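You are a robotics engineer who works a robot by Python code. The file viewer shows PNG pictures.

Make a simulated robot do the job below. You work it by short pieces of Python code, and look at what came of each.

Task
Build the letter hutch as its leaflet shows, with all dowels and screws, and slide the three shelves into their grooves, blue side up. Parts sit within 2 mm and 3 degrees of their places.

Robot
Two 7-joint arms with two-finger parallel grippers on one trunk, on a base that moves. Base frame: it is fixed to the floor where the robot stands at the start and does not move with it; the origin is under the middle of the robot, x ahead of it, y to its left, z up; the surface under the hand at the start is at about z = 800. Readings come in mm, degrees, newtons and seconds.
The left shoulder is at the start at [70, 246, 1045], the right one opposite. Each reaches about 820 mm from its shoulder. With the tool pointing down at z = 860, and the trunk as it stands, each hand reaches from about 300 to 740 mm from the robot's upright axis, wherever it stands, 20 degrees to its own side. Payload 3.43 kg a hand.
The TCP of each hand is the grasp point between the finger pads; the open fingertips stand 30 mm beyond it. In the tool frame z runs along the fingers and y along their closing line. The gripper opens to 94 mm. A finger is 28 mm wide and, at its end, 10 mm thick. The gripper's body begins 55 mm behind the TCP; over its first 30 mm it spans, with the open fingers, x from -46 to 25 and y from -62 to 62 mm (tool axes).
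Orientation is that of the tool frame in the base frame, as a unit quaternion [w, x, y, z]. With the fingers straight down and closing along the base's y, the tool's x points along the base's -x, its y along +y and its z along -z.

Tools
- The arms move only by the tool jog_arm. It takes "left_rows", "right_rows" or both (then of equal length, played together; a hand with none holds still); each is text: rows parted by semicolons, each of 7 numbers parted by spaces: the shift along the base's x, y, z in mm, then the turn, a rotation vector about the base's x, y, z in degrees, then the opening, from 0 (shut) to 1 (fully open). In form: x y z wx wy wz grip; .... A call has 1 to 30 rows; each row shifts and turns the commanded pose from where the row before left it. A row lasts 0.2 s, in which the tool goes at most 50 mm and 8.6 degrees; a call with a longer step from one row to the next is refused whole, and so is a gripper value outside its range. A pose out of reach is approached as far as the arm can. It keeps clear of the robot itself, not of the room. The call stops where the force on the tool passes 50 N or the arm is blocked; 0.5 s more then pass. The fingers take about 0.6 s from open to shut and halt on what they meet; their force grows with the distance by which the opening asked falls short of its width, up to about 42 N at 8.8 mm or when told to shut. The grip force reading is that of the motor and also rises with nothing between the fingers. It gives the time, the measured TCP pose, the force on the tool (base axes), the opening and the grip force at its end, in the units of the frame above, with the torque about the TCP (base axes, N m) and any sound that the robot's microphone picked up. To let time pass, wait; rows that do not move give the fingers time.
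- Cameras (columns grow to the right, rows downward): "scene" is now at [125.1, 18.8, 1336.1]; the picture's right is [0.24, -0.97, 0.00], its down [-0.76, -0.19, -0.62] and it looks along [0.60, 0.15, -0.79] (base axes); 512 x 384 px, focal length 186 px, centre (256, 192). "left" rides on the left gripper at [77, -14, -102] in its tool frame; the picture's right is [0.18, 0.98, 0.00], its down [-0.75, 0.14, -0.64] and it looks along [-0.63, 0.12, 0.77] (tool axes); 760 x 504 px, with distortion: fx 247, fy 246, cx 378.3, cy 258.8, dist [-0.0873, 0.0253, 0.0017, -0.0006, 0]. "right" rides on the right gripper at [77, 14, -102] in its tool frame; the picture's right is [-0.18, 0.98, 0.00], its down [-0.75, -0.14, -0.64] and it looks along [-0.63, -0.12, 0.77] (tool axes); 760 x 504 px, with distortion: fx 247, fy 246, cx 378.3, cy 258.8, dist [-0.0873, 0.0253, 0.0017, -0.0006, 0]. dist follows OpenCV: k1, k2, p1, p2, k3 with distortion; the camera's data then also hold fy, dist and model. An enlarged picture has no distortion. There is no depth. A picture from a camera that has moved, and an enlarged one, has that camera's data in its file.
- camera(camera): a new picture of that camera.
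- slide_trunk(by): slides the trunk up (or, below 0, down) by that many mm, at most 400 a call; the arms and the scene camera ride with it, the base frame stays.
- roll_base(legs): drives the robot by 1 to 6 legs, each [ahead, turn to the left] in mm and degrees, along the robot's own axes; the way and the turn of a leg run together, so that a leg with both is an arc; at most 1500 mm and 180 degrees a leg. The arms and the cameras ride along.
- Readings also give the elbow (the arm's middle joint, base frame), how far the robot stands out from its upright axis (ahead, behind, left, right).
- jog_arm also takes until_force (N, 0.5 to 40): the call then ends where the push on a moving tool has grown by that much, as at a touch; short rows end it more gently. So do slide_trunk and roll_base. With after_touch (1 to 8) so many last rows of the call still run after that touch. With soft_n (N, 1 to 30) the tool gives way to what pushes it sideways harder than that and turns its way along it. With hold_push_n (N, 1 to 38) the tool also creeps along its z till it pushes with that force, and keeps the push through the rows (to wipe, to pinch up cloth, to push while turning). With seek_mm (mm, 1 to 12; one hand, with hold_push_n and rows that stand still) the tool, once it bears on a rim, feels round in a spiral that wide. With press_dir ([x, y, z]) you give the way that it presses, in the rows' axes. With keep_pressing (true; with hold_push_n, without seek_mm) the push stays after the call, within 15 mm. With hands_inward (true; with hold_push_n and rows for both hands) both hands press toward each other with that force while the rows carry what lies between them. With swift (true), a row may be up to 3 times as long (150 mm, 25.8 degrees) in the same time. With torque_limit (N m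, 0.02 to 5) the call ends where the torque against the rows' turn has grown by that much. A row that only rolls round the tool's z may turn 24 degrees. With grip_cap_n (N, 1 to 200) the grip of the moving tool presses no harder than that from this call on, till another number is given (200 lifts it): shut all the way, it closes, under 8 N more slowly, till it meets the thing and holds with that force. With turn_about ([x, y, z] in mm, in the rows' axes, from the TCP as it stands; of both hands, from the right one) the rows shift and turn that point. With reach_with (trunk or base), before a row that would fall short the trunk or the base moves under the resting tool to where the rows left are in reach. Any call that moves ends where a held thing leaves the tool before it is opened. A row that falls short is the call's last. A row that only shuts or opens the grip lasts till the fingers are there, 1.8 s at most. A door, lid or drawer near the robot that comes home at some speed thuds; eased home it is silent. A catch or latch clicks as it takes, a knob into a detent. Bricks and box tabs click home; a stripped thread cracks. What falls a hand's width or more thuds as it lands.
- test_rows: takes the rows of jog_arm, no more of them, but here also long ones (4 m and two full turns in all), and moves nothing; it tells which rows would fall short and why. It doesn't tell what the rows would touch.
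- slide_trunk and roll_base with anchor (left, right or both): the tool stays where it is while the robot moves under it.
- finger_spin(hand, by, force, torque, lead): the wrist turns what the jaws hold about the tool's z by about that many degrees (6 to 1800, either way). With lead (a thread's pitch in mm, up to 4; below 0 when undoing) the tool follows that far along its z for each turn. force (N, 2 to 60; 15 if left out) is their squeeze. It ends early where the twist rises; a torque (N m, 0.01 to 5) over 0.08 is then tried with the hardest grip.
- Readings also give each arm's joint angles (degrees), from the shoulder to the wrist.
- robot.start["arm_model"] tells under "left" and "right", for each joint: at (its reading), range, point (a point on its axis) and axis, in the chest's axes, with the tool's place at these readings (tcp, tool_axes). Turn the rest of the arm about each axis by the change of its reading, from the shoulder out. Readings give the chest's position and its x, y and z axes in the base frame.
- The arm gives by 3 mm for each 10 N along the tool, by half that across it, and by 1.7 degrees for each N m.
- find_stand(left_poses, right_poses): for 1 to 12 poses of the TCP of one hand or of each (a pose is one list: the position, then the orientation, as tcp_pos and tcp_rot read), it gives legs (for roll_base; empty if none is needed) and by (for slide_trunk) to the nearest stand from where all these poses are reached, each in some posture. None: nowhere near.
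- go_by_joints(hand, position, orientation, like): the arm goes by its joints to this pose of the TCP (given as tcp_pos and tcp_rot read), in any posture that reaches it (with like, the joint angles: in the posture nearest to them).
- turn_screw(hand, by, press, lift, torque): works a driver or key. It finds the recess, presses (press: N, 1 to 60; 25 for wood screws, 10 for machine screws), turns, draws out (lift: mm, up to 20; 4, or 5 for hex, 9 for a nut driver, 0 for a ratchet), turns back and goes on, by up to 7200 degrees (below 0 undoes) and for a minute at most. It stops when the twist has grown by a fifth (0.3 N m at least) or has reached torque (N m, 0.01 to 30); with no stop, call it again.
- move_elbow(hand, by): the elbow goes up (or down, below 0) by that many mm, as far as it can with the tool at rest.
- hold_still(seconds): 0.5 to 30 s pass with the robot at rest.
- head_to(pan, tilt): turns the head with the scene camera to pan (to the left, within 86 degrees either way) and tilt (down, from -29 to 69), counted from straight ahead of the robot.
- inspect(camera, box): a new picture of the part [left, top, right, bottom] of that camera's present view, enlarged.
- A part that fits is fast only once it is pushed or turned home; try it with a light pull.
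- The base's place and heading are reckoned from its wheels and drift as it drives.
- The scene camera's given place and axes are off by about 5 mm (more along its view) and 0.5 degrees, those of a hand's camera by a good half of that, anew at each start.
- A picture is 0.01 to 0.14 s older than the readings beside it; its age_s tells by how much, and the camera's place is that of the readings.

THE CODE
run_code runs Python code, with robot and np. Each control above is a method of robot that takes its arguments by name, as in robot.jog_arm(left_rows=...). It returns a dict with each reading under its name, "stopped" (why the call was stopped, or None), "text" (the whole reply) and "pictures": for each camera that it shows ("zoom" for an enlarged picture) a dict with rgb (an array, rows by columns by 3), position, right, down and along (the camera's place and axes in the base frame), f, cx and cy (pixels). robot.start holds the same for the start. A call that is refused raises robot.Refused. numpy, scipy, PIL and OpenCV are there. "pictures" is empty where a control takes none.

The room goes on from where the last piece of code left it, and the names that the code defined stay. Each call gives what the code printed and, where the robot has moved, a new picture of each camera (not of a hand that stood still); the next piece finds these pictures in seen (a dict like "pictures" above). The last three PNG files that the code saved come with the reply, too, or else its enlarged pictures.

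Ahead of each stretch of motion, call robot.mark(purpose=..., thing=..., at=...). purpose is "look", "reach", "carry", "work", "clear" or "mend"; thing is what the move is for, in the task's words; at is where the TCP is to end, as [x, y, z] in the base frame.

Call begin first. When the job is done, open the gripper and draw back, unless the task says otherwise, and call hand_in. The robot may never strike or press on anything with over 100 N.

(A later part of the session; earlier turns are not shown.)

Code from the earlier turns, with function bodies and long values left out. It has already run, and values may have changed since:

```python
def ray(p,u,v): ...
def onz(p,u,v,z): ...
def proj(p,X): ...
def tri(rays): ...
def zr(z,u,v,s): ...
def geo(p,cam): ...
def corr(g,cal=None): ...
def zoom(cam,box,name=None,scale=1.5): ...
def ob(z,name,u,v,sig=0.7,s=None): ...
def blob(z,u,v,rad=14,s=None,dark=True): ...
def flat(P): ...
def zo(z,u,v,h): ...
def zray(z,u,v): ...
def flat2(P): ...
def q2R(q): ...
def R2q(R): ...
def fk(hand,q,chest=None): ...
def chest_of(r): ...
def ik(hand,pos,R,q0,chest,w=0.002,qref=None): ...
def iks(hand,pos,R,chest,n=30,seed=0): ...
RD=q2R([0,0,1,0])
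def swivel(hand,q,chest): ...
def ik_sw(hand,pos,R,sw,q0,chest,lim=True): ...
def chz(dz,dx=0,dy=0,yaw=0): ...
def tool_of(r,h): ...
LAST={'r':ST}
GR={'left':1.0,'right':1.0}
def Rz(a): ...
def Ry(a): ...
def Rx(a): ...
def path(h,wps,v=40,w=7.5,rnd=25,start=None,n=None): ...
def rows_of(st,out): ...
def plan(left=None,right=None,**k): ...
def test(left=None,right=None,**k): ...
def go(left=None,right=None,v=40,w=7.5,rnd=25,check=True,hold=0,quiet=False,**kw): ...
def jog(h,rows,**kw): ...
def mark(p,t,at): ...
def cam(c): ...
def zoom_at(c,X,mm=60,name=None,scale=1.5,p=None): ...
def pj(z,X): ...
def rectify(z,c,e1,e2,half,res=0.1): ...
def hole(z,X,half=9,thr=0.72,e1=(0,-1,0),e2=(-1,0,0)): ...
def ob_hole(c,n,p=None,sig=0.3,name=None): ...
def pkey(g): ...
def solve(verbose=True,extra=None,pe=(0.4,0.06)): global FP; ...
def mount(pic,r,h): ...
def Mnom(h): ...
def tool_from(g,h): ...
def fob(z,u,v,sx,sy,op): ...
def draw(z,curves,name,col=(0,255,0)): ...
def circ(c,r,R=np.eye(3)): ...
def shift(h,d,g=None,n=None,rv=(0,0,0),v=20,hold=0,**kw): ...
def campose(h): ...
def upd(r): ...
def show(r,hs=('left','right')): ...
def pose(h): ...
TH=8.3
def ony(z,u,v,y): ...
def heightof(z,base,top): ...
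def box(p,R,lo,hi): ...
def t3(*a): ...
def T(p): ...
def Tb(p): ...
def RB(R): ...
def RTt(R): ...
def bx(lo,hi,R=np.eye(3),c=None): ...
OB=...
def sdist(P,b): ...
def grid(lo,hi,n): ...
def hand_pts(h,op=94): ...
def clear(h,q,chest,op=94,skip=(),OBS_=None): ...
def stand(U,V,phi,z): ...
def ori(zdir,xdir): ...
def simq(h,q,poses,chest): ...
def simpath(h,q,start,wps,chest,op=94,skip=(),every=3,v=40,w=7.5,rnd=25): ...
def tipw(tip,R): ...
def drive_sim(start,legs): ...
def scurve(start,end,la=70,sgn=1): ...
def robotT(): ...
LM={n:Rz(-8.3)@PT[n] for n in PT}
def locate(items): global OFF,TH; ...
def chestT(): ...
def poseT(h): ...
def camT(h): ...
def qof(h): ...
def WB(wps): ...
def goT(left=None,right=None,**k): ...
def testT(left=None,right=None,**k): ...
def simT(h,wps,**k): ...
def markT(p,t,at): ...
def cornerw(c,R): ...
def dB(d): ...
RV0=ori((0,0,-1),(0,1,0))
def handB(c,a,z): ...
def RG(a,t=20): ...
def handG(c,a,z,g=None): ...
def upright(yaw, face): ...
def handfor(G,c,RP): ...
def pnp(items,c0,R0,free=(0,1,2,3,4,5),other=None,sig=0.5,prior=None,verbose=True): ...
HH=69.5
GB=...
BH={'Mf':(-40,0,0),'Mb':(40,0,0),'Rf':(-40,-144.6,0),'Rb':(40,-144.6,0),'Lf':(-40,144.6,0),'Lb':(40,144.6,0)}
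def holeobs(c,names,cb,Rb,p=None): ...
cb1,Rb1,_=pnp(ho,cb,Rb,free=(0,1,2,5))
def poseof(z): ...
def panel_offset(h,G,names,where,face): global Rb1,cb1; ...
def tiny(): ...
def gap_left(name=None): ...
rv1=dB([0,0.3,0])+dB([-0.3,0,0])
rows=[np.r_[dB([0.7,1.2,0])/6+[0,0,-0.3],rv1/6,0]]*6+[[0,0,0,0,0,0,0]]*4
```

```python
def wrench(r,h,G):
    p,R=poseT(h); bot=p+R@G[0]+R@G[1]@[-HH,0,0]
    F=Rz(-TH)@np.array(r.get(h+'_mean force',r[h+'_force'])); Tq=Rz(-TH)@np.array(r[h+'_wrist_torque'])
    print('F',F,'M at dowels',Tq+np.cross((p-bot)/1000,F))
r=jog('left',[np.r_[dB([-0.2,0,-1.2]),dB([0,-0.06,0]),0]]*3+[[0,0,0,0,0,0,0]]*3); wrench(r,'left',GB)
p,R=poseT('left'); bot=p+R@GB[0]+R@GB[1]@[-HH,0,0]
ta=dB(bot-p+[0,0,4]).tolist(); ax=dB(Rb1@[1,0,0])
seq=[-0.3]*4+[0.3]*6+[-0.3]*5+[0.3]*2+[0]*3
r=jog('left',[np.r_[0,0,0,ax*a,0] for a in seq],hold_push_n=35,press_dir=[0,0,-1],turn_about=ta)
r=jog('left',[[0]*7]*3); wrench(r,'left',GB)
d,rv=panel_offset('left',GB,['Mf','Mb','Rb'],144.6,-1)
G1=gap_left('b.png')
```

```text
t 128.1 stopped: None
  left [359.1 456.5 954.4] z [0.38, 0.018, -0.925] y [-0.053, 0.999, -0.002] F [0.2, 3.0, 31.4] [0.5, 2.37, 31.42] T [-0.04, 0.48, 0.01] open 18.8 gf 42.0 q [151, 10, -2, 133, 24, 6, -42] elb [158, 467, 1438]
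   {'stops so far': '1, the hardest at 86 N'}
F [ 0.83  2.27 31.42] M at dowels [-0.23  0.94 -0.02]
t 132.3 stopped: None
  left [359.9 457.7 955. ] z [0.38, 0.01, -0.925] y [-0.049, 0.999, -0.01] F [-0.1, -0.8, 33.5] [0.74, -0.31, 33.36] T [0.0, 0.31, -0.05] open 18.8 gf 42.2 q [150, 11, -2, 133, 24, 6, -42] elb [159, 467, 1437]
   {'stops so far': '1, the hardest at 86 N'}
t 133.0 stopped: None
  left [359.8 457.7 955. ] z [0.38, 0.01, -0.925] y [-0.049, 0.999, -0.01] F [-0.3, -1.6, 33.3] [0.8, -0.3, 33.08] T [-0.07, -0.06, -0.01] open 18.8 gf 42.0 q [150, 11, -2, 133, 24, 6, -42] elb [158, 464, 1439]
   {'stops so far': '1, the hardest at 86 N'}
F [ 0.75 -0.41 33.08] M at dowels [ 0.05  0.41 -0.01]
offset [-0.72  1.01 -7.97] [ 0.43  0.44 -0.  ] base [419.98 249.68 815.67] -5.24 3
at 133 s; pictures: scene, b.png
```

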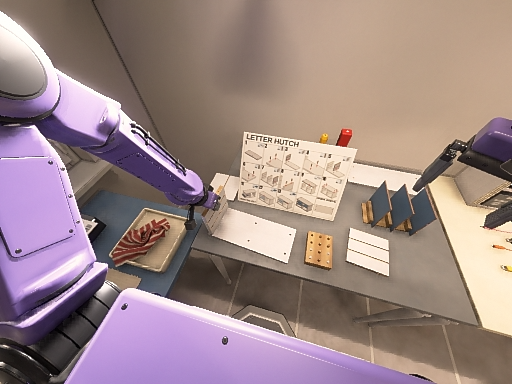

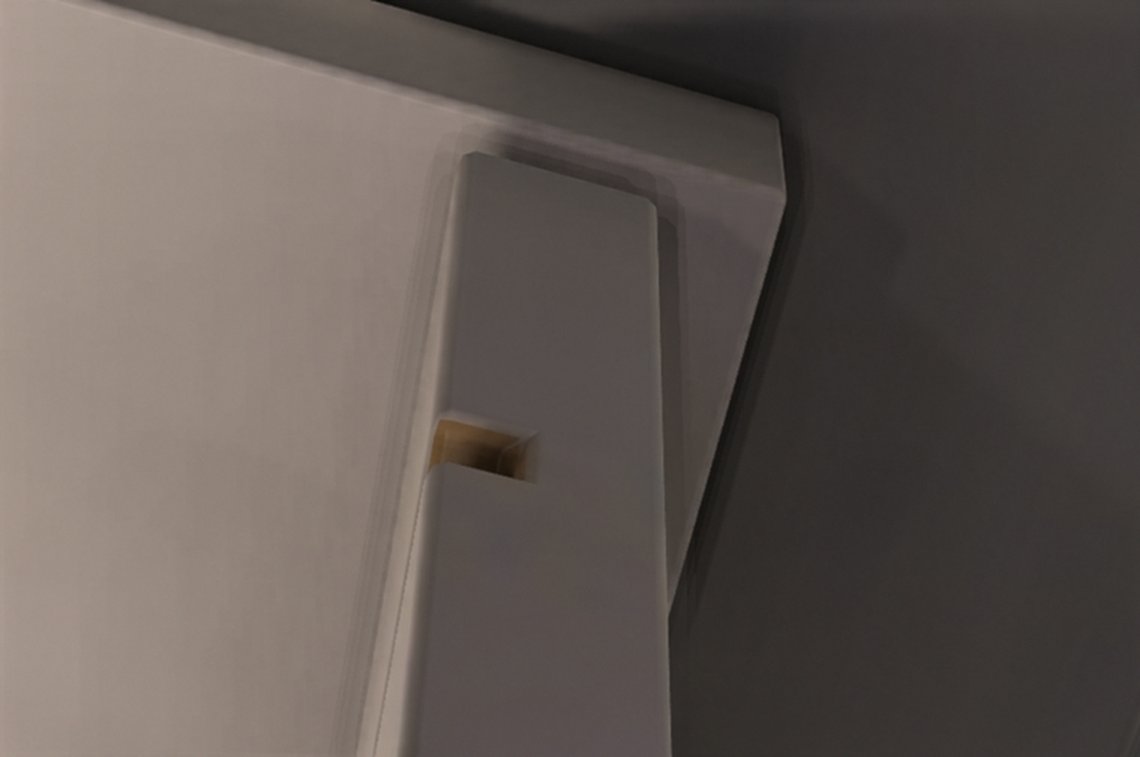

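```python
p,R=poseT('left'); yb=np.degrees(np.arctan2(Rb1[1,0],Rb1[0,0]))
RP_=Rz(yb)@RD
top=cb1+Rb1@[0,144.6,2*HH+8.3]
pf=top+Rb1@[-52,0,0]
wp=[(p+[0,0,45],R,0.3),(pf+[0,0,30+14],RP_,0),(pf+[0,0,30+4],RP_,0)]
q,st=simT('left',wp,op=20,rnd=8)
print(testT(left=wp))
markT('work','left side panel',pf+[0,0,30])
r=jog('left',[[0,0,2.7,0,0,0,0]]*4+[[0,0,0,0,0,0,0.3]]*2)
r=goT(left=wp,v=25,rnd=8,hold=1)
print(camT('left')[0]-pf)
Z=zoom('left',[280,0,500,260],'a.png',1.3)
M2=zoom('scene',[190,190,275,254],'b.png',1.5)
```

```text
0 [423. 395. 966.] [154   9  -3 134  25   3 -41] e0.0 sw7 [(118, 'fing', 'base'), (152, 'fing', 'table'), (172, 'body', 'base')]
3 [ 395.  397. 1004.] [160  -7  -6 131  31 -28 -24] e0.0 sw-8 [(159, 'fing', 'base'), (193, 'fing', 'table'), (211, 'fing', 'tray')]
5 [381. 398. 997.] [158  -9  -7 129  31 -36 -19] e0.0 sw-11 [(153, 'fing', 'base'), (187, 'fing', 'table'), (206, 'fing', 'tray')]
worst ((118, 'fing', 'base'), 0)
every row is in reach
t 134.5 stopped: None
  left [360.5 460.2 952.2] z [0.366, 0.002, -0.931] y [-0.05, 0.999, -0.018] F [-0.4, -0.4, 0.2] [-0.14, -0.5, -0.14] T [-0.04, 0.01, 0.01] open 28.1 gf 0.0 q [151, 10, -2, 133, 24, 4, -41] elb [157, 463, 1437]
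   {'stops so far': '1, the hardest at 86 N'}
t 136.3 stopped: None
  left [318.1 453.5 999.2] z [0.004, 0.0, -1.0] y [-0.052, 0.999, -0.0] F [0.2, -0.1, -0.6]  T [0.01, 0.0, 0.01] open 0.1 gf 33.0 q [158, -10, -7, 130, 33, -36, -20] elb [141, 358, 1460]
   {'stops so far': '1, the hardest at 86 N'}
[-0.51  0.17 36.21]
at 136 s; pictures: scene, right, left, a.png, b.png
```

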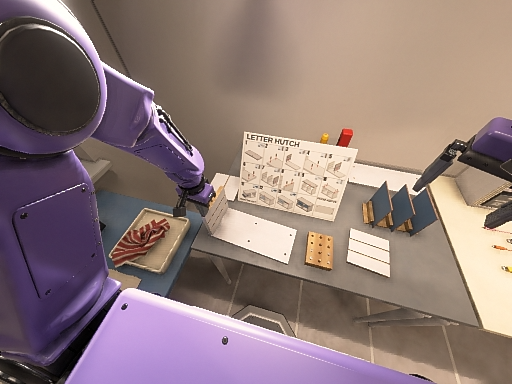

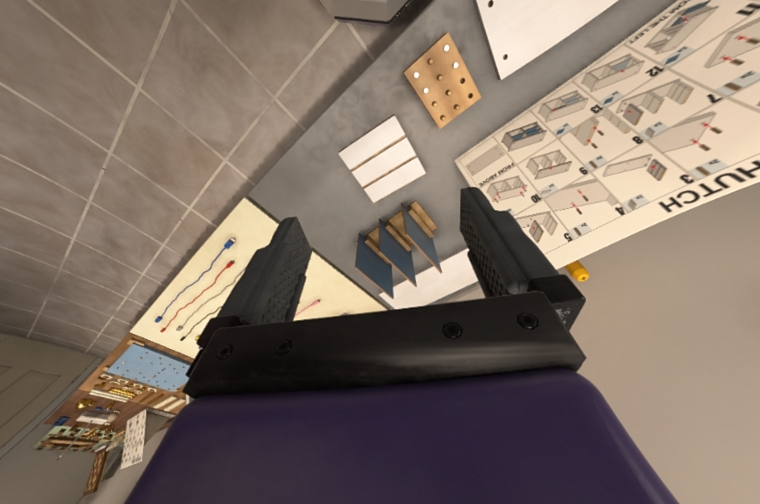

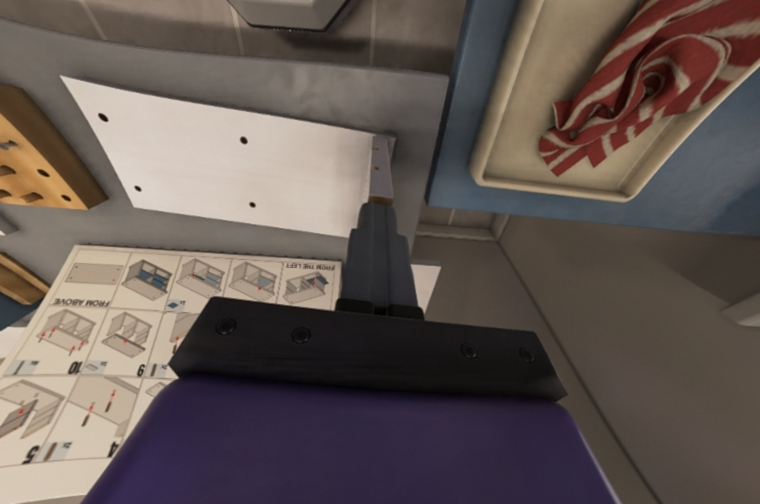

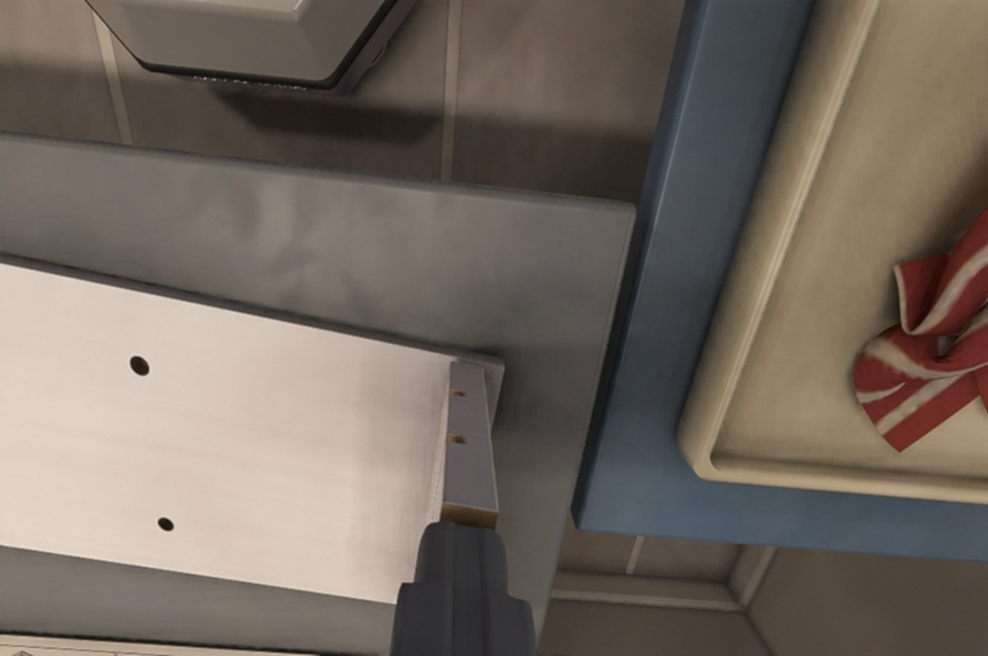

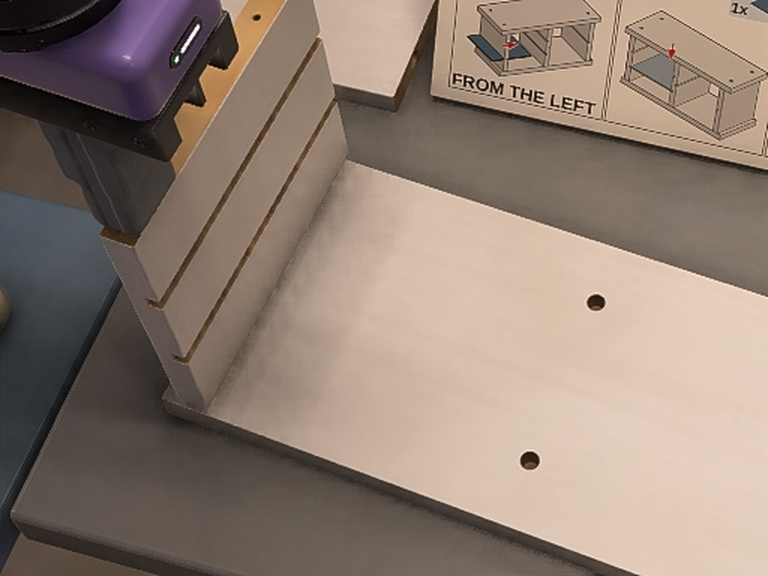

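```python
def face_z(where,face,zs,c='scene',ys=(-55,55)):
    global cbS,RbS
    P=cam(c); ho=holeobs(c,[n for n in BH if n not in USED],cb1,Rb1,P)
    cbS,RbS,_=pnp(ho,cb1,Rb1,free=(0,1,5),verbose=False)
    out=[]
    for y in ys:
        row=[]
        for zz in zs:
            X=cbS+RbS@[y,where+face*7.2,zz+4]; z=zoom_at(c,Tb(X),30,p=P)
            im,a,b=rectify(z,Tb(X),dB(RbS@[1,0,0]),(0,0,1),(5,16),0.1); g=im.astype(float).mean((1,2))
            bg=np.percentile(g,80); w=np.clip(bg*0.85-g,0,None)
            row.append(round(float((w*b).sum()/w.sum())+4,1) if w.sum()>0 else None)
        out.append(row)
    print('groove rise front/back',out); return out
USED={'Lf','Lb'}
face_z(144.6,-1,(45.5,93.5))
r=shift('left',[0,0,-10],n=5,until_force=3); z0=camT('left')[0][2]
r=jog('left',[[0,0,-1.5,0,0,0,0]]*10+[[0]*7]*4); print(camT('left')[0][2]-z0)
face_z(144.6,-1,(45.5,93.5)); tiny()
```

```text
groove rise front/back [[8.3, 8.2], [8.9, 8.9]]
t 137.7 stopped: stopped in row 4 (left hand): the force on the tool changed by as much as was asked; the commanded pose now lies on the row's line, as far along as the tool got
  left [317.8 455.  993.8] z [0.004, 0.0, -1.0] y [-0.052, 0.999, -0.0] F [-0.2, 0.5, -0.2]  T [0.01, 0.01, -0.02] open 0.1 gf 32.1 q [157, -10, -7, 129, 33, -35, -20] elb [148, 360, 1456]
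   {'stops so far': '1, the hardest at 86 N'}
t 140.5 stopped: None
  left [316.6 454.3 993.6] z [0.01, 0.006, -1.0] y [-0.052, 0.999, 0.006] F [-0.8, 2.4, 36.9] [-0.85, 2.99, 36.52] T [0.04, 0.25, -0.01] open 0.1 gf 32.7 q [157, -10, -7, 129, 32, -35, -20] elb [149, 363, 1454]
   {'stops so far': '1, the hardest at 86 N'}
-0.8670334094746295
groove rise front/back [[7.4, 7.2], [8.8, 8.6]]
at 141 s; pictures: scene, right, left, t.png
```

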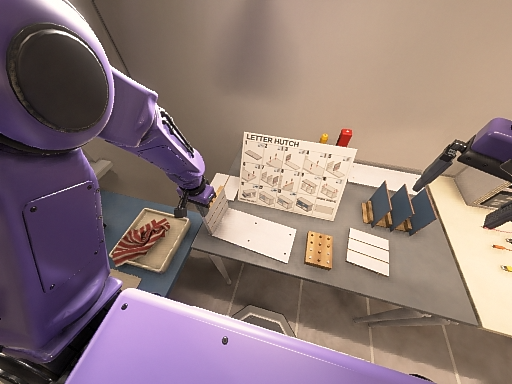

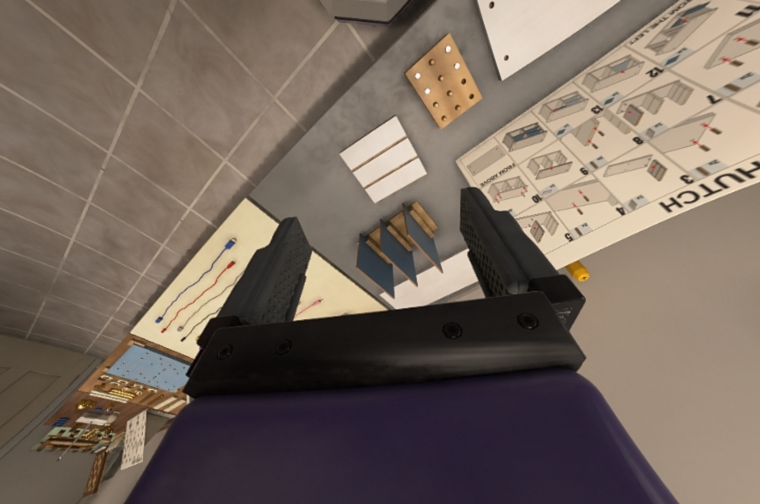

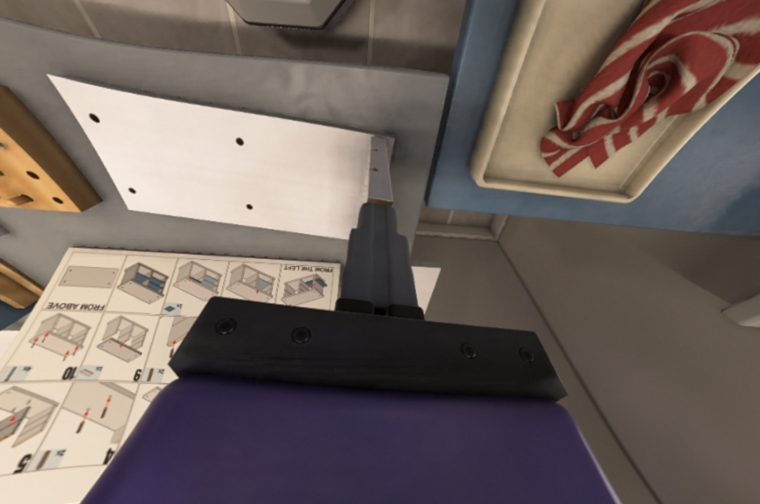

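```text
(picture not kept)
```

```python
pb=cb1+Rb1@[58,144.6,2*HH+8.8]; print(pb)
def RR(t,yaw=yb): return Rz(yaw)@ori((0,np.sin(np.radians(t)),-np.cos(np.radians(t))),(0,1,0))
Rr=RR(28)
def lowc(c,R): return np.array(c)-R@[-12.5,0,29.3]
pr,Rr0=poseT('right')
wp=[((470,150,1100),RR(15),0.3),(lowc(pb+[0,-30,40],Rr),Rr,0),(lowc(pb+[0,0,25],Rr),Rr),(lowc(pb+[0,0,5],Rr),Rr)]
OB['B']=bx((-70,-8,0),(70,8,148),Rb1,cb1+Rb1@[0,144.6,74])
q,st=simT('right',wp,op=0,rnd=10)
print(testT(right=wp))
def armpts(h,q,chest,op=0):
    p,R,j=fk(h,q,chest); parts={k:(p+v@R.T,r) for k,(v,r) in hand_pts(h,op).items()}
    parts['fore']=(np.linspace(j[3],j[5],12),52); parts['upper']=(np.linspace(j[1],j[3],10),60); return parts
def selfd(ql,qr,chest,opl=0,opr=0):
    a=armpts('left',ql,chest,opl); b=armpts('right',qr,chest,opr)
    return sorted((round(float(np.linalg.norm(P[:,None]-Q[None],axis=2).min()-r1-r2)),k1,k2) for k1,(P,r1) in a.items() for k2,(Q,r2) in b.items())[:4]
print(selfd(qof('left'),q,chestT()))
```

```text
[490.95 388.37 963.47]
0 [ 377. -120. 1252.] [ 153   60   61  114   81  130 -144] e0.0 sw77 [(352, 'fing', 'rack'), (362, 'fing', 'leaflet'), (367, 'body', 'leaflet')]
3 [ 406.  -34. 1203.] [ 138   50   68  112   91  111 -105] e0.0 sw71 [(297, 'fing', 'prop2'), (303, 'body', 'leaflet'), (307, 'fing', 'leaflet')]
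6 [ 437.   55. 1153.] [126  38  73 107  95  94 -71] e0.0 sw69 [(235, 'fing', 'prop2'), (245, 'body', 'leaflet'), (246, 'body', 'prop2')]
9 [ 468.  144. 1103.] [116  24  74  97  94  81 -41] e0.0 sw68 [(197, 'body', 'leaflet'), (199, 'body', 'prop2'), (206, 'fing', 'prop2')]
12 [ 480.  252. 1068.] [107   8  77  83  93  72 -34] e0.0 sw71 [(152, 'fing', 'B'), (158, 'fing', 'prop'), (159, 'body', 'prop')]
15 [ 491.  362. 1032.] [ 98 -11  78  59  94  65 -35] e0.0 sw75 [(61, 'fing', 'B'), (122, 'body', 'prop'), (125, 'body', 'B')]
17 [ 491.  386. 1000.] [ 93 -18  77  51  93  64 -38] e0.0 sw76 [(23, 'fing', 'B'), (85, 'body', 'B'), (114, 'wrist', 'B')]
worst ((23, 'fing', 'B'), 17)
every row is in reach
[(5, 'body', 'body'), (7, 'wrist', 'body'), (23, 'wrist', 'wrist'), (29, 'body', 'wrist')]
at 141 s; pictures: scene
```

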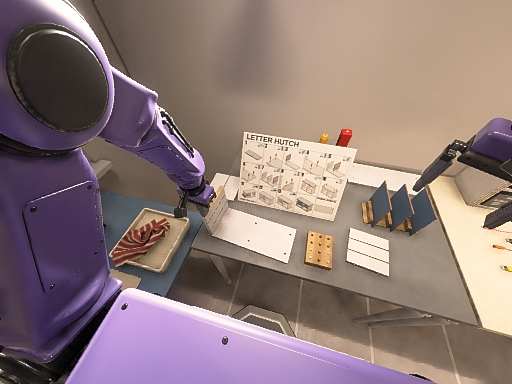

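```python
pb=cb1+Rb1@[60,144.6,2*HH+8.8]
markT('reach','left side panel',lowc(pb,Rr))
wp=[((478,150,1100),RR(15),0.2),(lowc(pb+[6,-40,40],Rr),Rr,0),(lowc(pb+[2,0,22],Rr),Rr),(lowc(pb+[0,0,10],Rr),Rr)]
r=goT(right=wp,v=30,rnd=10,hold=1); show(r,['left'])
p,R=camT('right'); print(p+R@[-12.5,0,29.3]-pb)
Z=zoom('right',[230,60,530,300],None,1.3)
draw(Z,[np.array([Tb(x) for x in s_]) for s_ in box(cb1+Rb1@[0,144.6,8.3],Rb1,(-70,-7.2,0),(70,7.2,139))],'a.png')
zoom('scene',[150,140,300,254],'b.png',1.5);
```

```text
t 146.1 stopped: None
  right [ 434.1  460.4 1004.2] z [-0.024, 0.469, -0.883] y [0.998, 0.055, 0.002] F [-0.2, -0.4, -1.2]  T [-0.02, -0.02, 0.01] open 0.0 gf 31.0 q [92, -19, 78, 46, 93, 66, -41] elb [321, 63, 1207]
   {'stops so far': '1, the hardest at 86 N'}
t 146.1 stopped: None
  left [316.6 454.4 993.6] z [0.01, 0.006, -1.0] y [-0.052, 0.999, 0.006] F [-1.4, 3.5, 35.1]  T [0.03, 0.26, 0.02] open 0.1 gf 32.7 q [157, -10, -7, 129, 32, -35, -20] elb [148, 361, 1455]
   {'stops so far': '1, the hardest at 86 N'}
[4.4  1.87 8.29]
at 146 s; pictures: scene, right, a.png, b.png
```

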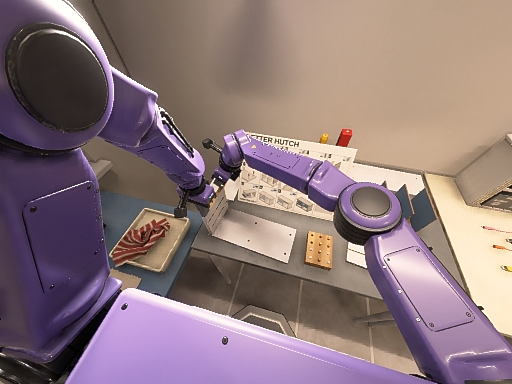

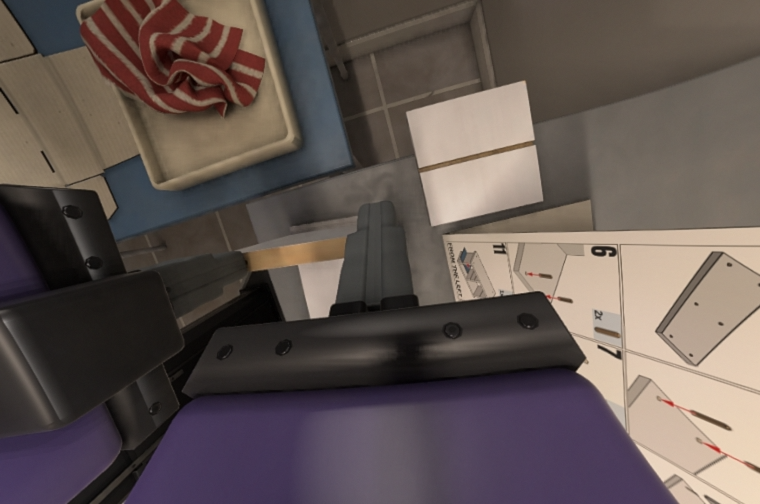

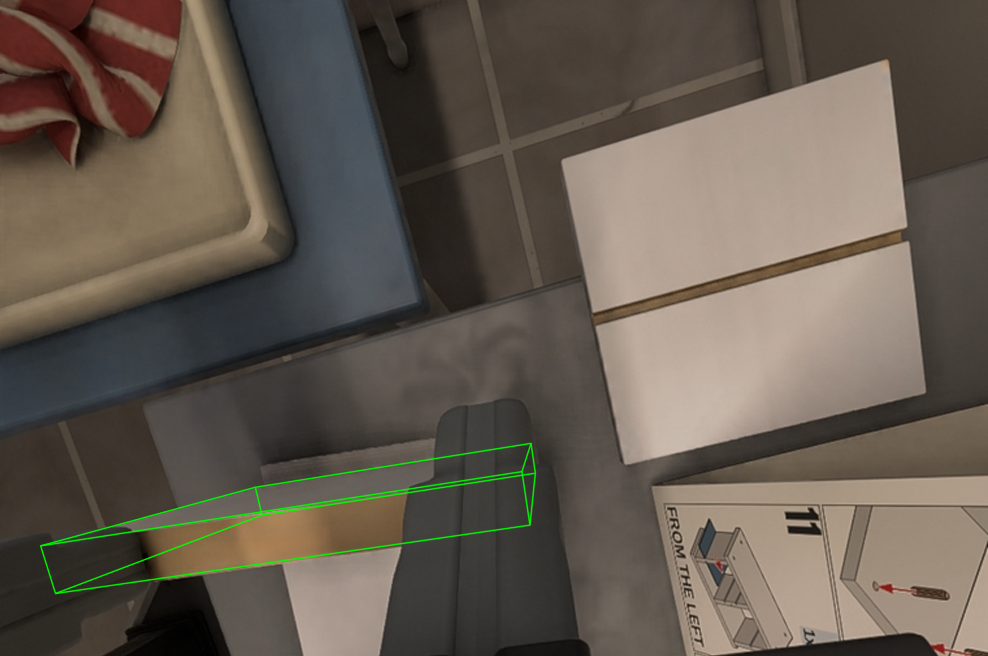

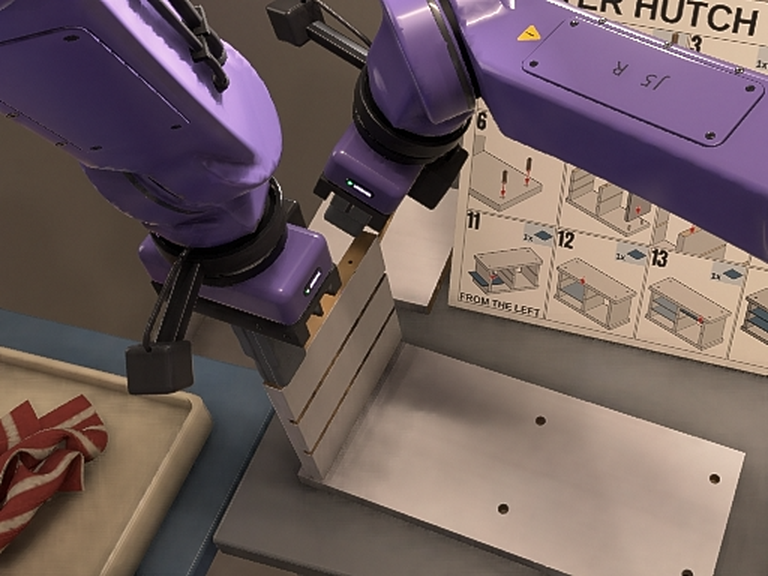

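```python
markT('work','left side panel',lowc(pb,Rr))
r=shift('right',dB([-5,-2,-4]),n=2)
r=shift('right',[0,0,-10],n=5,until_force=3)
def press2(targets,n=4,hold=3,maxstep=7,gain=1.0):
    """move each hand so that its force goes towards (0,0,target)"""
    rows={}
    for h,Ft in targets.items():
        r=LAST['r']; F=np.array(r.get(h+'_mean force',r[h+'_force'])); z=tool_of(r,h)[1][:,2]
        dF=np.array([0,0,Ft])-F; d=-(0.32*(dF@z)*z+0.17*(dF-(dF@z)*z))*gain
        d*=min(1,maxstep/max(np.linalg.norm(d),1e-6))
        rows[h+'_rows']=';'.join([' '.join('%.3f'%x for x in np.r_[d/n,0,0,0,GR[h]])]*n+['0 0 0 0 0 0 %.3f'%GR[h]]*hold)
    r=upd(robot.jog_arm(**rows))
    print(r['stopped'] or '',{h:(np.round(r.get(h+'_mean force',r[h+'_force']),1).tolist(),round(float(camT(h)[0][2]),1)) for h in targets})
    return r
for Ft in (15,30):
    r=press2({'left':36,'right':Ft})
face_z(144.6,-1,(45.5,93.5)); tiny()
```

```text
t 147.0 stopped: None
  right [ 430.1  458.5 1001.1] z [-0.021, 0.469, -0.883] y [0.999, 0.054, 0.005] F [0.4, 0.8, 0.5]  T [-0.02, 0.03, -0.01] open 0.0 gf 31.6 q [92, -18, 78, 49, 92, 65, -39] elb [325, 60, 1211]
   {'stops so far': '1, the hardest at 86 N'}
t 148.4 stopped: stopped in row 4 (right hand): the force on the tool changed by as much as was asked; the commanded pose now lies on the row's line, as far along as the tool got
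  right [433.1 459.5 996.2] z [-0.023, 0.468, -0.884] y [0.999, 0.055, 0.003] F [-0.1, -0.5, 2.4]  T [0.02, 0.03, 0.04] open 0.0 gf 31.6 q [92, -18, 78, 48, 92, 65, -40] elb [323, 57, 1207]
   {'stops so far': '1, the hardest at 86 N'}
 {'left': ([0.7, 2.9, 23.1], 991.9), 'right': ([1.6, 0.1, 8.8], 995.4)}
 {'left': ([1.3, 1.5, 29.4], 991.2), 'right': ([1.8, 1.9, 20.7], 995.4)}
groove rise front/back [[6.9, 6.7], [7.7, 7.4]]
at 151 s; pictures: scene, right, t.png
```

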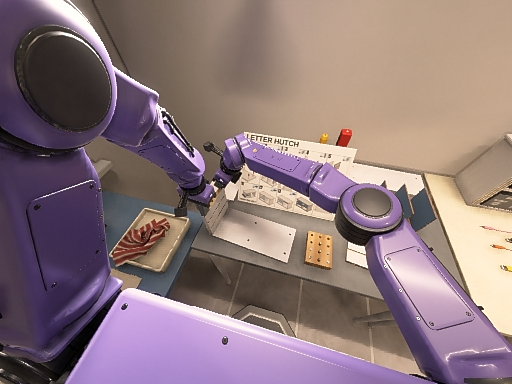

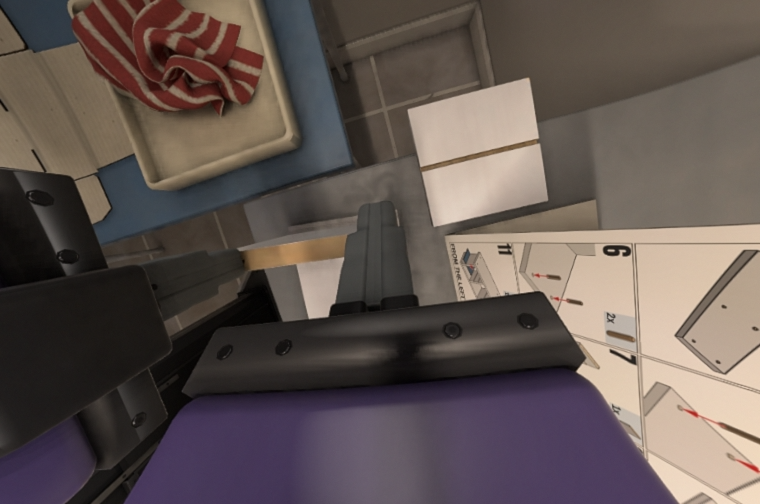

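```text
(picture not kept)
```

```python
for Ft in (34,38,41,41):
    r=press2({'left':Ft,'right':Ft-2})
    face_z(144.6,-1,(45.5,93.5))
    if r['stopped']: break
tiny()
```

```text
{'left': ([2.3, 3.8, 30.2], 991.9), 'right': ([0.6, -3.4, 24.0], 993.2)}
groove rise front/back [[6.2, 6.2], [6.8, 6.6]]
 {'left': ([-0.1, 2.6, 33.6], 988.9), 'right': ([2.7, -1.8, 26.9], 993.2)}
groove rise front/back [[5.0, 4.7], [5.5, 5.4]]
 {'left': ([2.3, 1.5, 34.9], 987.9), 'right': ([1.4, -1.4, 31.2], 990.1)}
groove rise front/back [[3.8, 3.7], [4.5, 4.3]]
 {'left': ([1.5, 1.2, 37.3], 987.1), 'right': ([1.8, -0.9, 32.5], 990.3)}
groove rise front/back [[2.8, 2.8], [3.4, 3.3]]
at 158 s; pictures: scene, right, left, t.png
```

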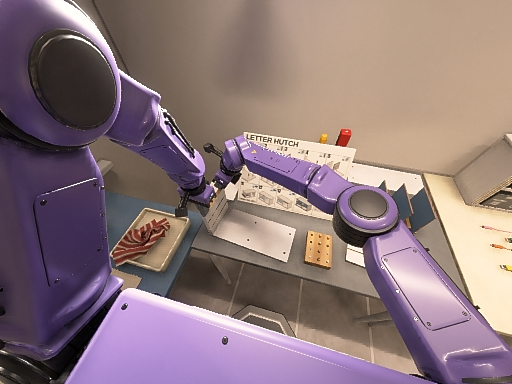

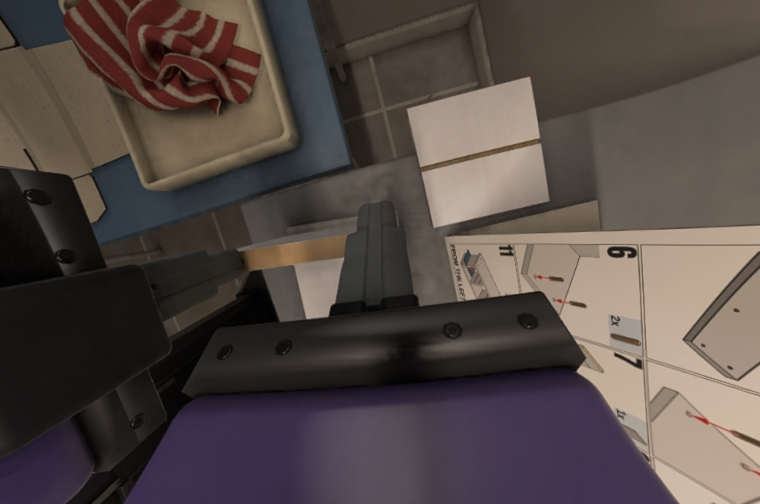

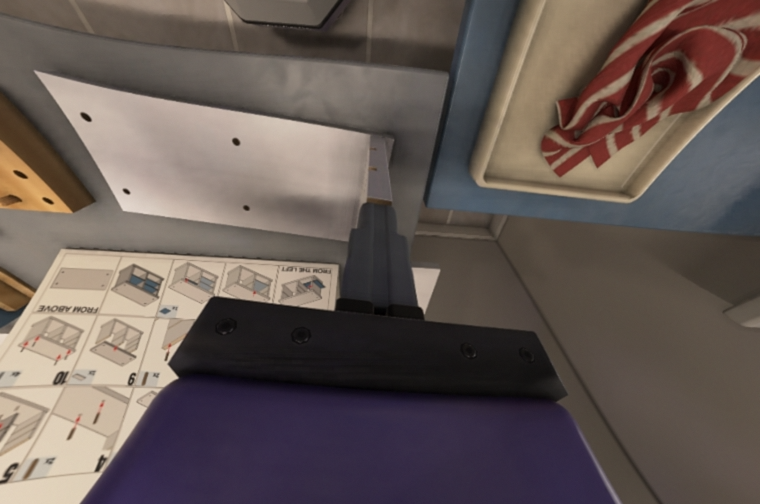

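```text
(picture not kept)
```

```python
for Ft in (45,46,46,46):
    r=press2({'left':Ft,'right':Ft-1})
    o=face_z(144.6,-1,(45.5,93.5))
    if r['stopped'] or r['left_mean force'][2]+r['right_mean force'][2]>88: break
Z=zoom('left',[320,95,447,179],'a.png',1.3)
M2=zoom('scene',[200,205,243,243],'b.png',1.5)
```

```text
{'left': ([1.9, 1.5, 41.1], 986.7), 'right': ([0.8, -1.2, 35.3], 990.1)}
groove rise front/back [[1.6, 1.6], [2.3, 2.0]]
 {'left': ([2.5, 2.6, 40.2], 986.1), 'right': ([0.6, -2.9, 40.6], 988.9)}
groove rise front/back [[0.9, 0.9], [1.4, 1.3]]
 {'left': ([1.8, 2.0, 47.9], 985.8), 'right': ([2.4, -1.3, 42.3], 988.4)}
groove rise front/back [[0.9, 0.9], [1.3, 1.2]]
at 162 s; pictures: scene, a.png, b.png
```

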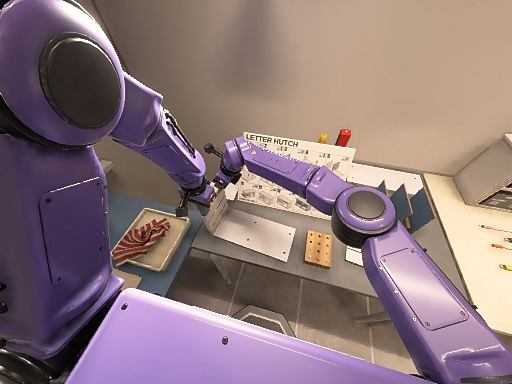

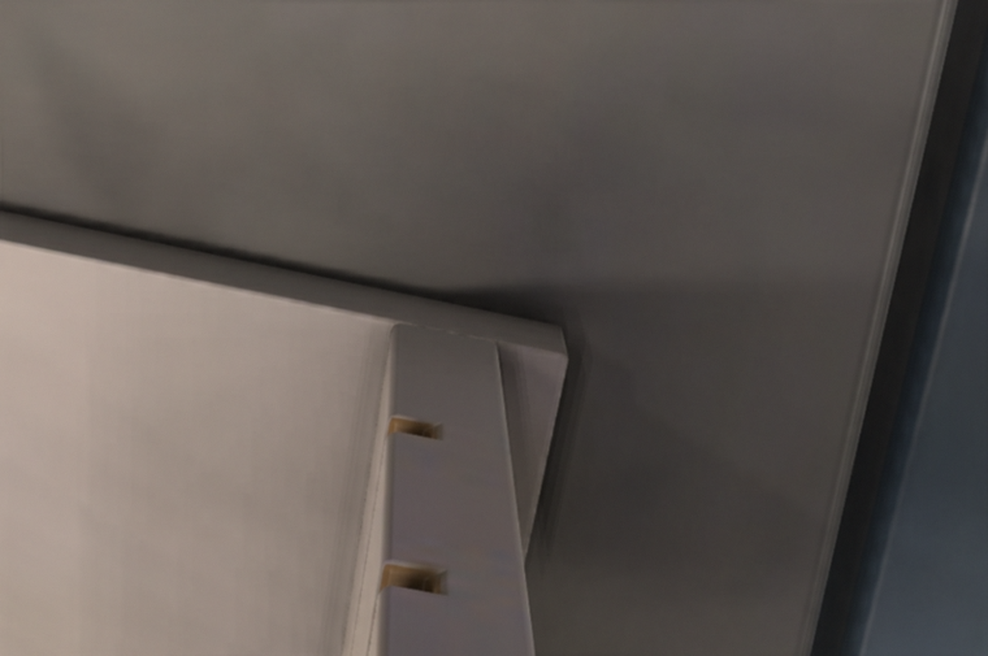

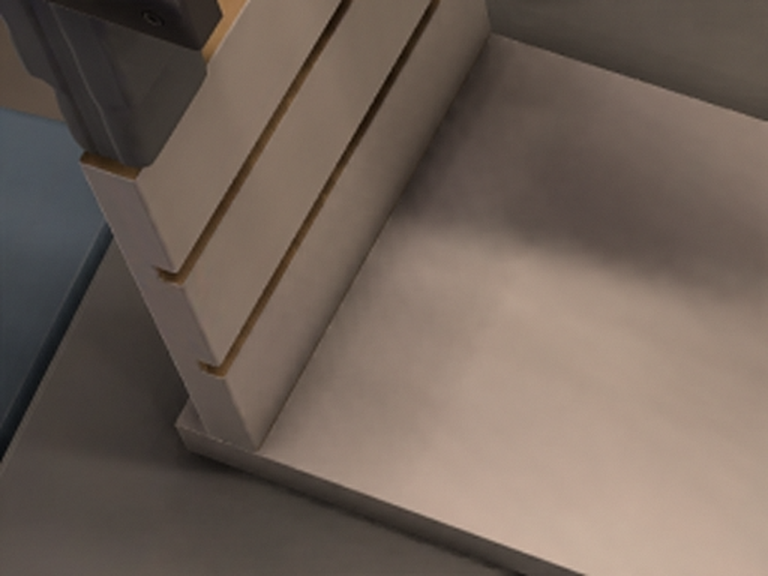

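```python
OB['B']=bx((-70,-8,0),(70,8,140),Rb1,cb1+Rb1@[0,144.6,70]); OB['base']=bx((-70,-162,0),(70,162,15),Rb1,cb1+[0,0,-7.5])
cD=np.mean([LM[n] for n in('dv_FL','dv_FR','dv_BL','dv_BR')],0); e_=LM['dv_BL']+LM['dv_BR']-LM['dv_FL']-LM['dv_FR']; aD=np.degrees(np.arctan2(e_[1],e_[0])); print(cD,aD)
for n in('d2M','d3M','d1M','d0M','d2R','d3R'): print(n,LM[n])
pl,Rl=poseT('left'); pr,Rr0=poseT('right')
RDv=Rz(aD)@RV0
hD=cD+Rz(aD)@[28,0,0]; hD[2]=846
wr=[(pr+[0,-6,35],Rr0),((485,250,1040),RR(15)),((490,-120,960),RDv,0.45),(hD+[0,0,40],RDv)]
q,st=simT('right',wr,op=40,rnd=20,every=4)
hD2=hD+Rz(aD)@[-128,0,0]
RgD=Rz(aD)@ori((1,0,0),(0,1,0)); pgD=cD+Rz(aD)@[-128-69.5+5,0,0]; pgD[2]=809
q,st=simpath('right',q,st,[(hD,RDv),(hD2,RDv),(hD2+[0,0,30],RDv),(hD2+[-110,0,50],Rz(aD)@ori((1,0,-1),(0,1,0))),(pgD+[-50,0,20],RgD),(pgD+[-45,0,0],RgD),(pgD,RgD)],chestT(),op=40,rnd=10)
d=LM['d2M']
wl=[(pl+[0,0,35],Rl),((405,150,1000),RD,0.19),((d[0],d[1],905),RD),((d[0],d[1],885),RD)]
simT('left',wl,op=18,rnd=15,every=4);
```

```text
[ 461.49 -184.39  816.12] -7.491074884201773
d2M [428.78  -6.72 845.69]
d3M [458.59  -6.77 845.62]
d1M [398.83  -6.67 845.74]
d0M [369.09  -6.47 845.63]
d2R [428.78 -36.59 845.8 ]
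d3R [458.77 -36.64 845.63]
0 [ 495.  384. 1001.] [ 92 -17  78  52  91  63 -37] e0.0 sw78 [(32, 'fing', 'B'), (92, 'body', 'B'), (115, 'body', 'prop')]
4 [ 486.  251. 1038.] [106   3  74  78  91  76 -36] e0.0 sw68 [(124, 'fing', 'prop'), (134, 'body', 'prop'), (138, 'fing', 'B')]
8 [ 487.   97. 1007.] [110  25  66  97  88  76 -39] e0.0 sw67 [(113, 'body', 'prop2'), (127, 'fing', 'leaflet'), (128, 'fing', 'prop2')]
12 [489. -56. 974.] [114  44  54 106  82  78 -51] e0.0 sw66 [(107, 'fing', 'leaflet'), (114, 'body', 'leaflet'), (116, 'body', 'prop2')]
16 [ 489. -179.  895.] [110  56  45 102  77  71 -62] e0.0 sw64 [(18, 'body', 'rack'), (44, 'fing', 'rack'), (63, 'wrist', 'rack')]
17 [ 489. -188.  886.] [109  57  45 101  77  70 -63] e0.0 sw64 [(17, 'body', 'rack'), (44, 'fing', 'rack'), (55, 'wrist', 'rack')]
worst ((17, 'body', 'rack'), 17)
0 [ 489. -188.  874.] [107  56  45 100  77  68 -62] e0.0 sw63 [(17, 'body', 'rack'), (44, 'fing', 'rack'), (47, 'wrist', 'rack')]
3 [ 407. -177.  846.] [108  65  39 116  63  66 -49] e0.0 sw66 [(36, 'fing', 'table'), (90, 'cam', 'block'), (99, 'body', 'rack')]
6 [ 344. -171.  879.] [117  84  34 136  41  76 -45] e0.0 sw79 [(65, 'fing', 'table'), (107, 'fing', 'block'), (121, 'cam', 'block')]
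8 [ 309. -171.  886.] [121  99  23 144  18  77 -45] e22.4 sw90 [(56, 'fing', 'table'), (114, 'fing', 'block'), (119, 'body', 'table')]
9 [ 291. -171.  889.] [121 110  19 144  11  73 -50] e45.9 sw97 [(42, 'fing', 'table'), (105, 'body', 'table'), (118, 'cam', 'block')]
10 [ 274. -171.  892.] [110 138  16 144  -6  43 -54] e61.2 sw106 [(31, 'fing', 'table'), (93, 'body', 'table'), (123, 'wrist', 'table')]
11 [ 256. -171.  895.] [101 147   9 144 -51  30 -20] e57.7 sw96 [(56, 'fing', 'table'), (119, 'body', 'table'), (135, 'fing', 'block')]
12 [ 248. -170.  888.] [ 99 147   5 144 -74  34  -4] e39.6 sw86 [(69, 'fing', 'table'), (131, 'body', 'table'), (139, 'fing', 'block')]
13 [ 243. -168.  877.] [ 98 147   2 144 -85  37   1] e17.8 sw76 [(77, 'fing', 'table'), (138, 'body', 'table'), (142, 'fing', 'block')]
15 [ 233. -164.  856.] [ 101  145   -5  136 -113   49   20] e0.0 sw18 [(78, 'fing', 'table'), (139, 'body', 'table'), (146, 'fing', 'block')]
18 [ 227. -159.  813.] [ 118  147  -17  113 -144   70   33] e0.0 sw-13 [(71, 'fing', 'table'), (132, 'body', 'table'), (149, 'fing', 'block')]
20 [ 271. -159.  809.] [ 125  147  -18  113 -138   65   32] e0.0 sw99 [(28, 'fing', 'table'), (89, 'body', 'table'), (112, 'cam', 'table')]
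worst ((17, 'body', 'rack'), 0)
0 [382. 399. 999.] [158 -10  -7 129  32 -36 -19] e0.0 sw-12 [(35, 'fing', 'B'), (98, 'body', 'B'), (126, 'wrist', 'B')]
4 [ 394.  269. 1010.] [163 -23  11 123  41 -44   2] e0.0 sw-18 [(107, 'fing', 'B'), (124, 'body', 'B'), (173, 'wrist', 'B')]
8 [410. 118. 980.] [149 -23  30 104  14 -45  45] e0.0 sw-2 [(137, 'fing', 'block'), (157, 'fing', 'base'), (170, 'fing', 'table')]
12 [429.  -6. 897.] [111 -23  45  72 -29 -60  85] e0.0 sw35 [(42, 'fing', 'block'), (87, 'fing', 'table'), (100, 'fing', 'base')]
13 [429.  -7. 885.] [108 -23  45  71 -31 -60  86] e0.0 sw37 [(30, 'fing', 'block'), (75, 'fing', 'table'), (92, 'fing', 'base')]
worst ((30, 'fing', 'block'), 13)
at 162 s; pictures: none, as the robot has not moved
```

```python
markT('clear','left side panel',pl+[0,0,40])
r=upd(robot.jog_arm(left_rows=';'.join(['0 0 4 0 0 0 0']*4),right_rows=';'.join(['0 -0.8 4 0 0 0 0']*4))); show(r)
pl,Rl=poseT('left'); pr,Rr0=poseT('right')
d=LM['d2M']; ZG=d[2]+19.5
markT('reach','dowel',[d[0],d[1],ZG])
wr=[(pr+[0,-10,25],Rr0),((470,250,1030),RR(15),0.19),((d[0],d[1]+10,930),RV0),((d[0],d[1],895),RV0),((d[0],d[1],882),RV0)]
r=goT(left=[(pl+[-10,25,45],Rl)],right=wr,v=32,rnd=15,hold=1)
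def block_off(h,empty,name=None):
    P=cam(h); ds=[]
    for n in empty:
        X=Tb([LM[n][0],LM[n][1],LM['kBL'][2]]); z=zoom_at(h,X,30,p=P)
        if z is None: continue
        o=hole(z,X,thr=0.6); print(n,None if o is None else (T(o[0])-T(X),round(o[1],1),round(o[2],1)))
        if o is not None and 8<o[1]<10 and o[2]-o[1]<0.8: ds.append(T(o[0])-T(X))
    return P,(np.mean(ds,0) if ds else None)
Z=zoom('right',[290,130,480,256],None,1.5)
draw(Z,[circ(Tb(LM[n]),2.8) for n in('d2M','d3M','d1M','d2R','d3R')]+[circ(Tb(np.r_[LM[n][:2],LM['kBL'][2]]),4.5) for n in('d2L','d3L')]+[circ(Tb(LM['s1L']),4)],'a.png')
print(camT('right')[0]-[d[0],d[1],882])
```

```text
t 163.5 stopped: None
  left [320.3 459.6 985.3] z [0.004, 0.002, -1.0] y [-0.052, 0.999, 0.002] F [-2.4, -3.4, 8.1]  T [-0.1, 0.19, 0.06] open 0.1 gf 32.2 q [155, -9, -7, 128, 32, -34, -20] elb [155, 371, 1449]
  right [433.7 461.6 988.7] z [-0.024, 0.471, -0.882] y [0.998, 0.056, 0.002] F [-0.5, -1.1, 11.0]  T [-0.02, 0.02, -0.08] open 0.0 gf 31.1 q [91, -19, 78, 47, 92, 64, -40] elb [322, 62, 1198]
   {'stops so far': '1, the hardest at 86 N'}
t 168.2 stopped: None
  left [ 307.7  481.6 1026.2] z [0.006, 0.006, -1.0] y [-0.052, 0.999, 0.006] F [-0.4, 0.3, 0.1]  T [-0.01, 0.02, 0.0] open 0.1 gf 32.3 q [163, -8, -12, 130, 30, -41, -20] elb [123, 368, 1468]
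  right [424.   60.  877.2] z [-0.007, -0.005, -1.0] y [0.99, 0.138, -0.007] F [-0.5, -0.3, -0.6]  T [0.01, -0.02, 0.05] open 17.9 gf 0.1 q [106, 35, 49, 111, 74, 66, -36] elb [347, -206, 1250]
   {'stops so far': '1, the hardest at 86 N'}
[ 0.67 -0.95 -5.12]
at 168 s; pictures: scene, right, left, a.png
```

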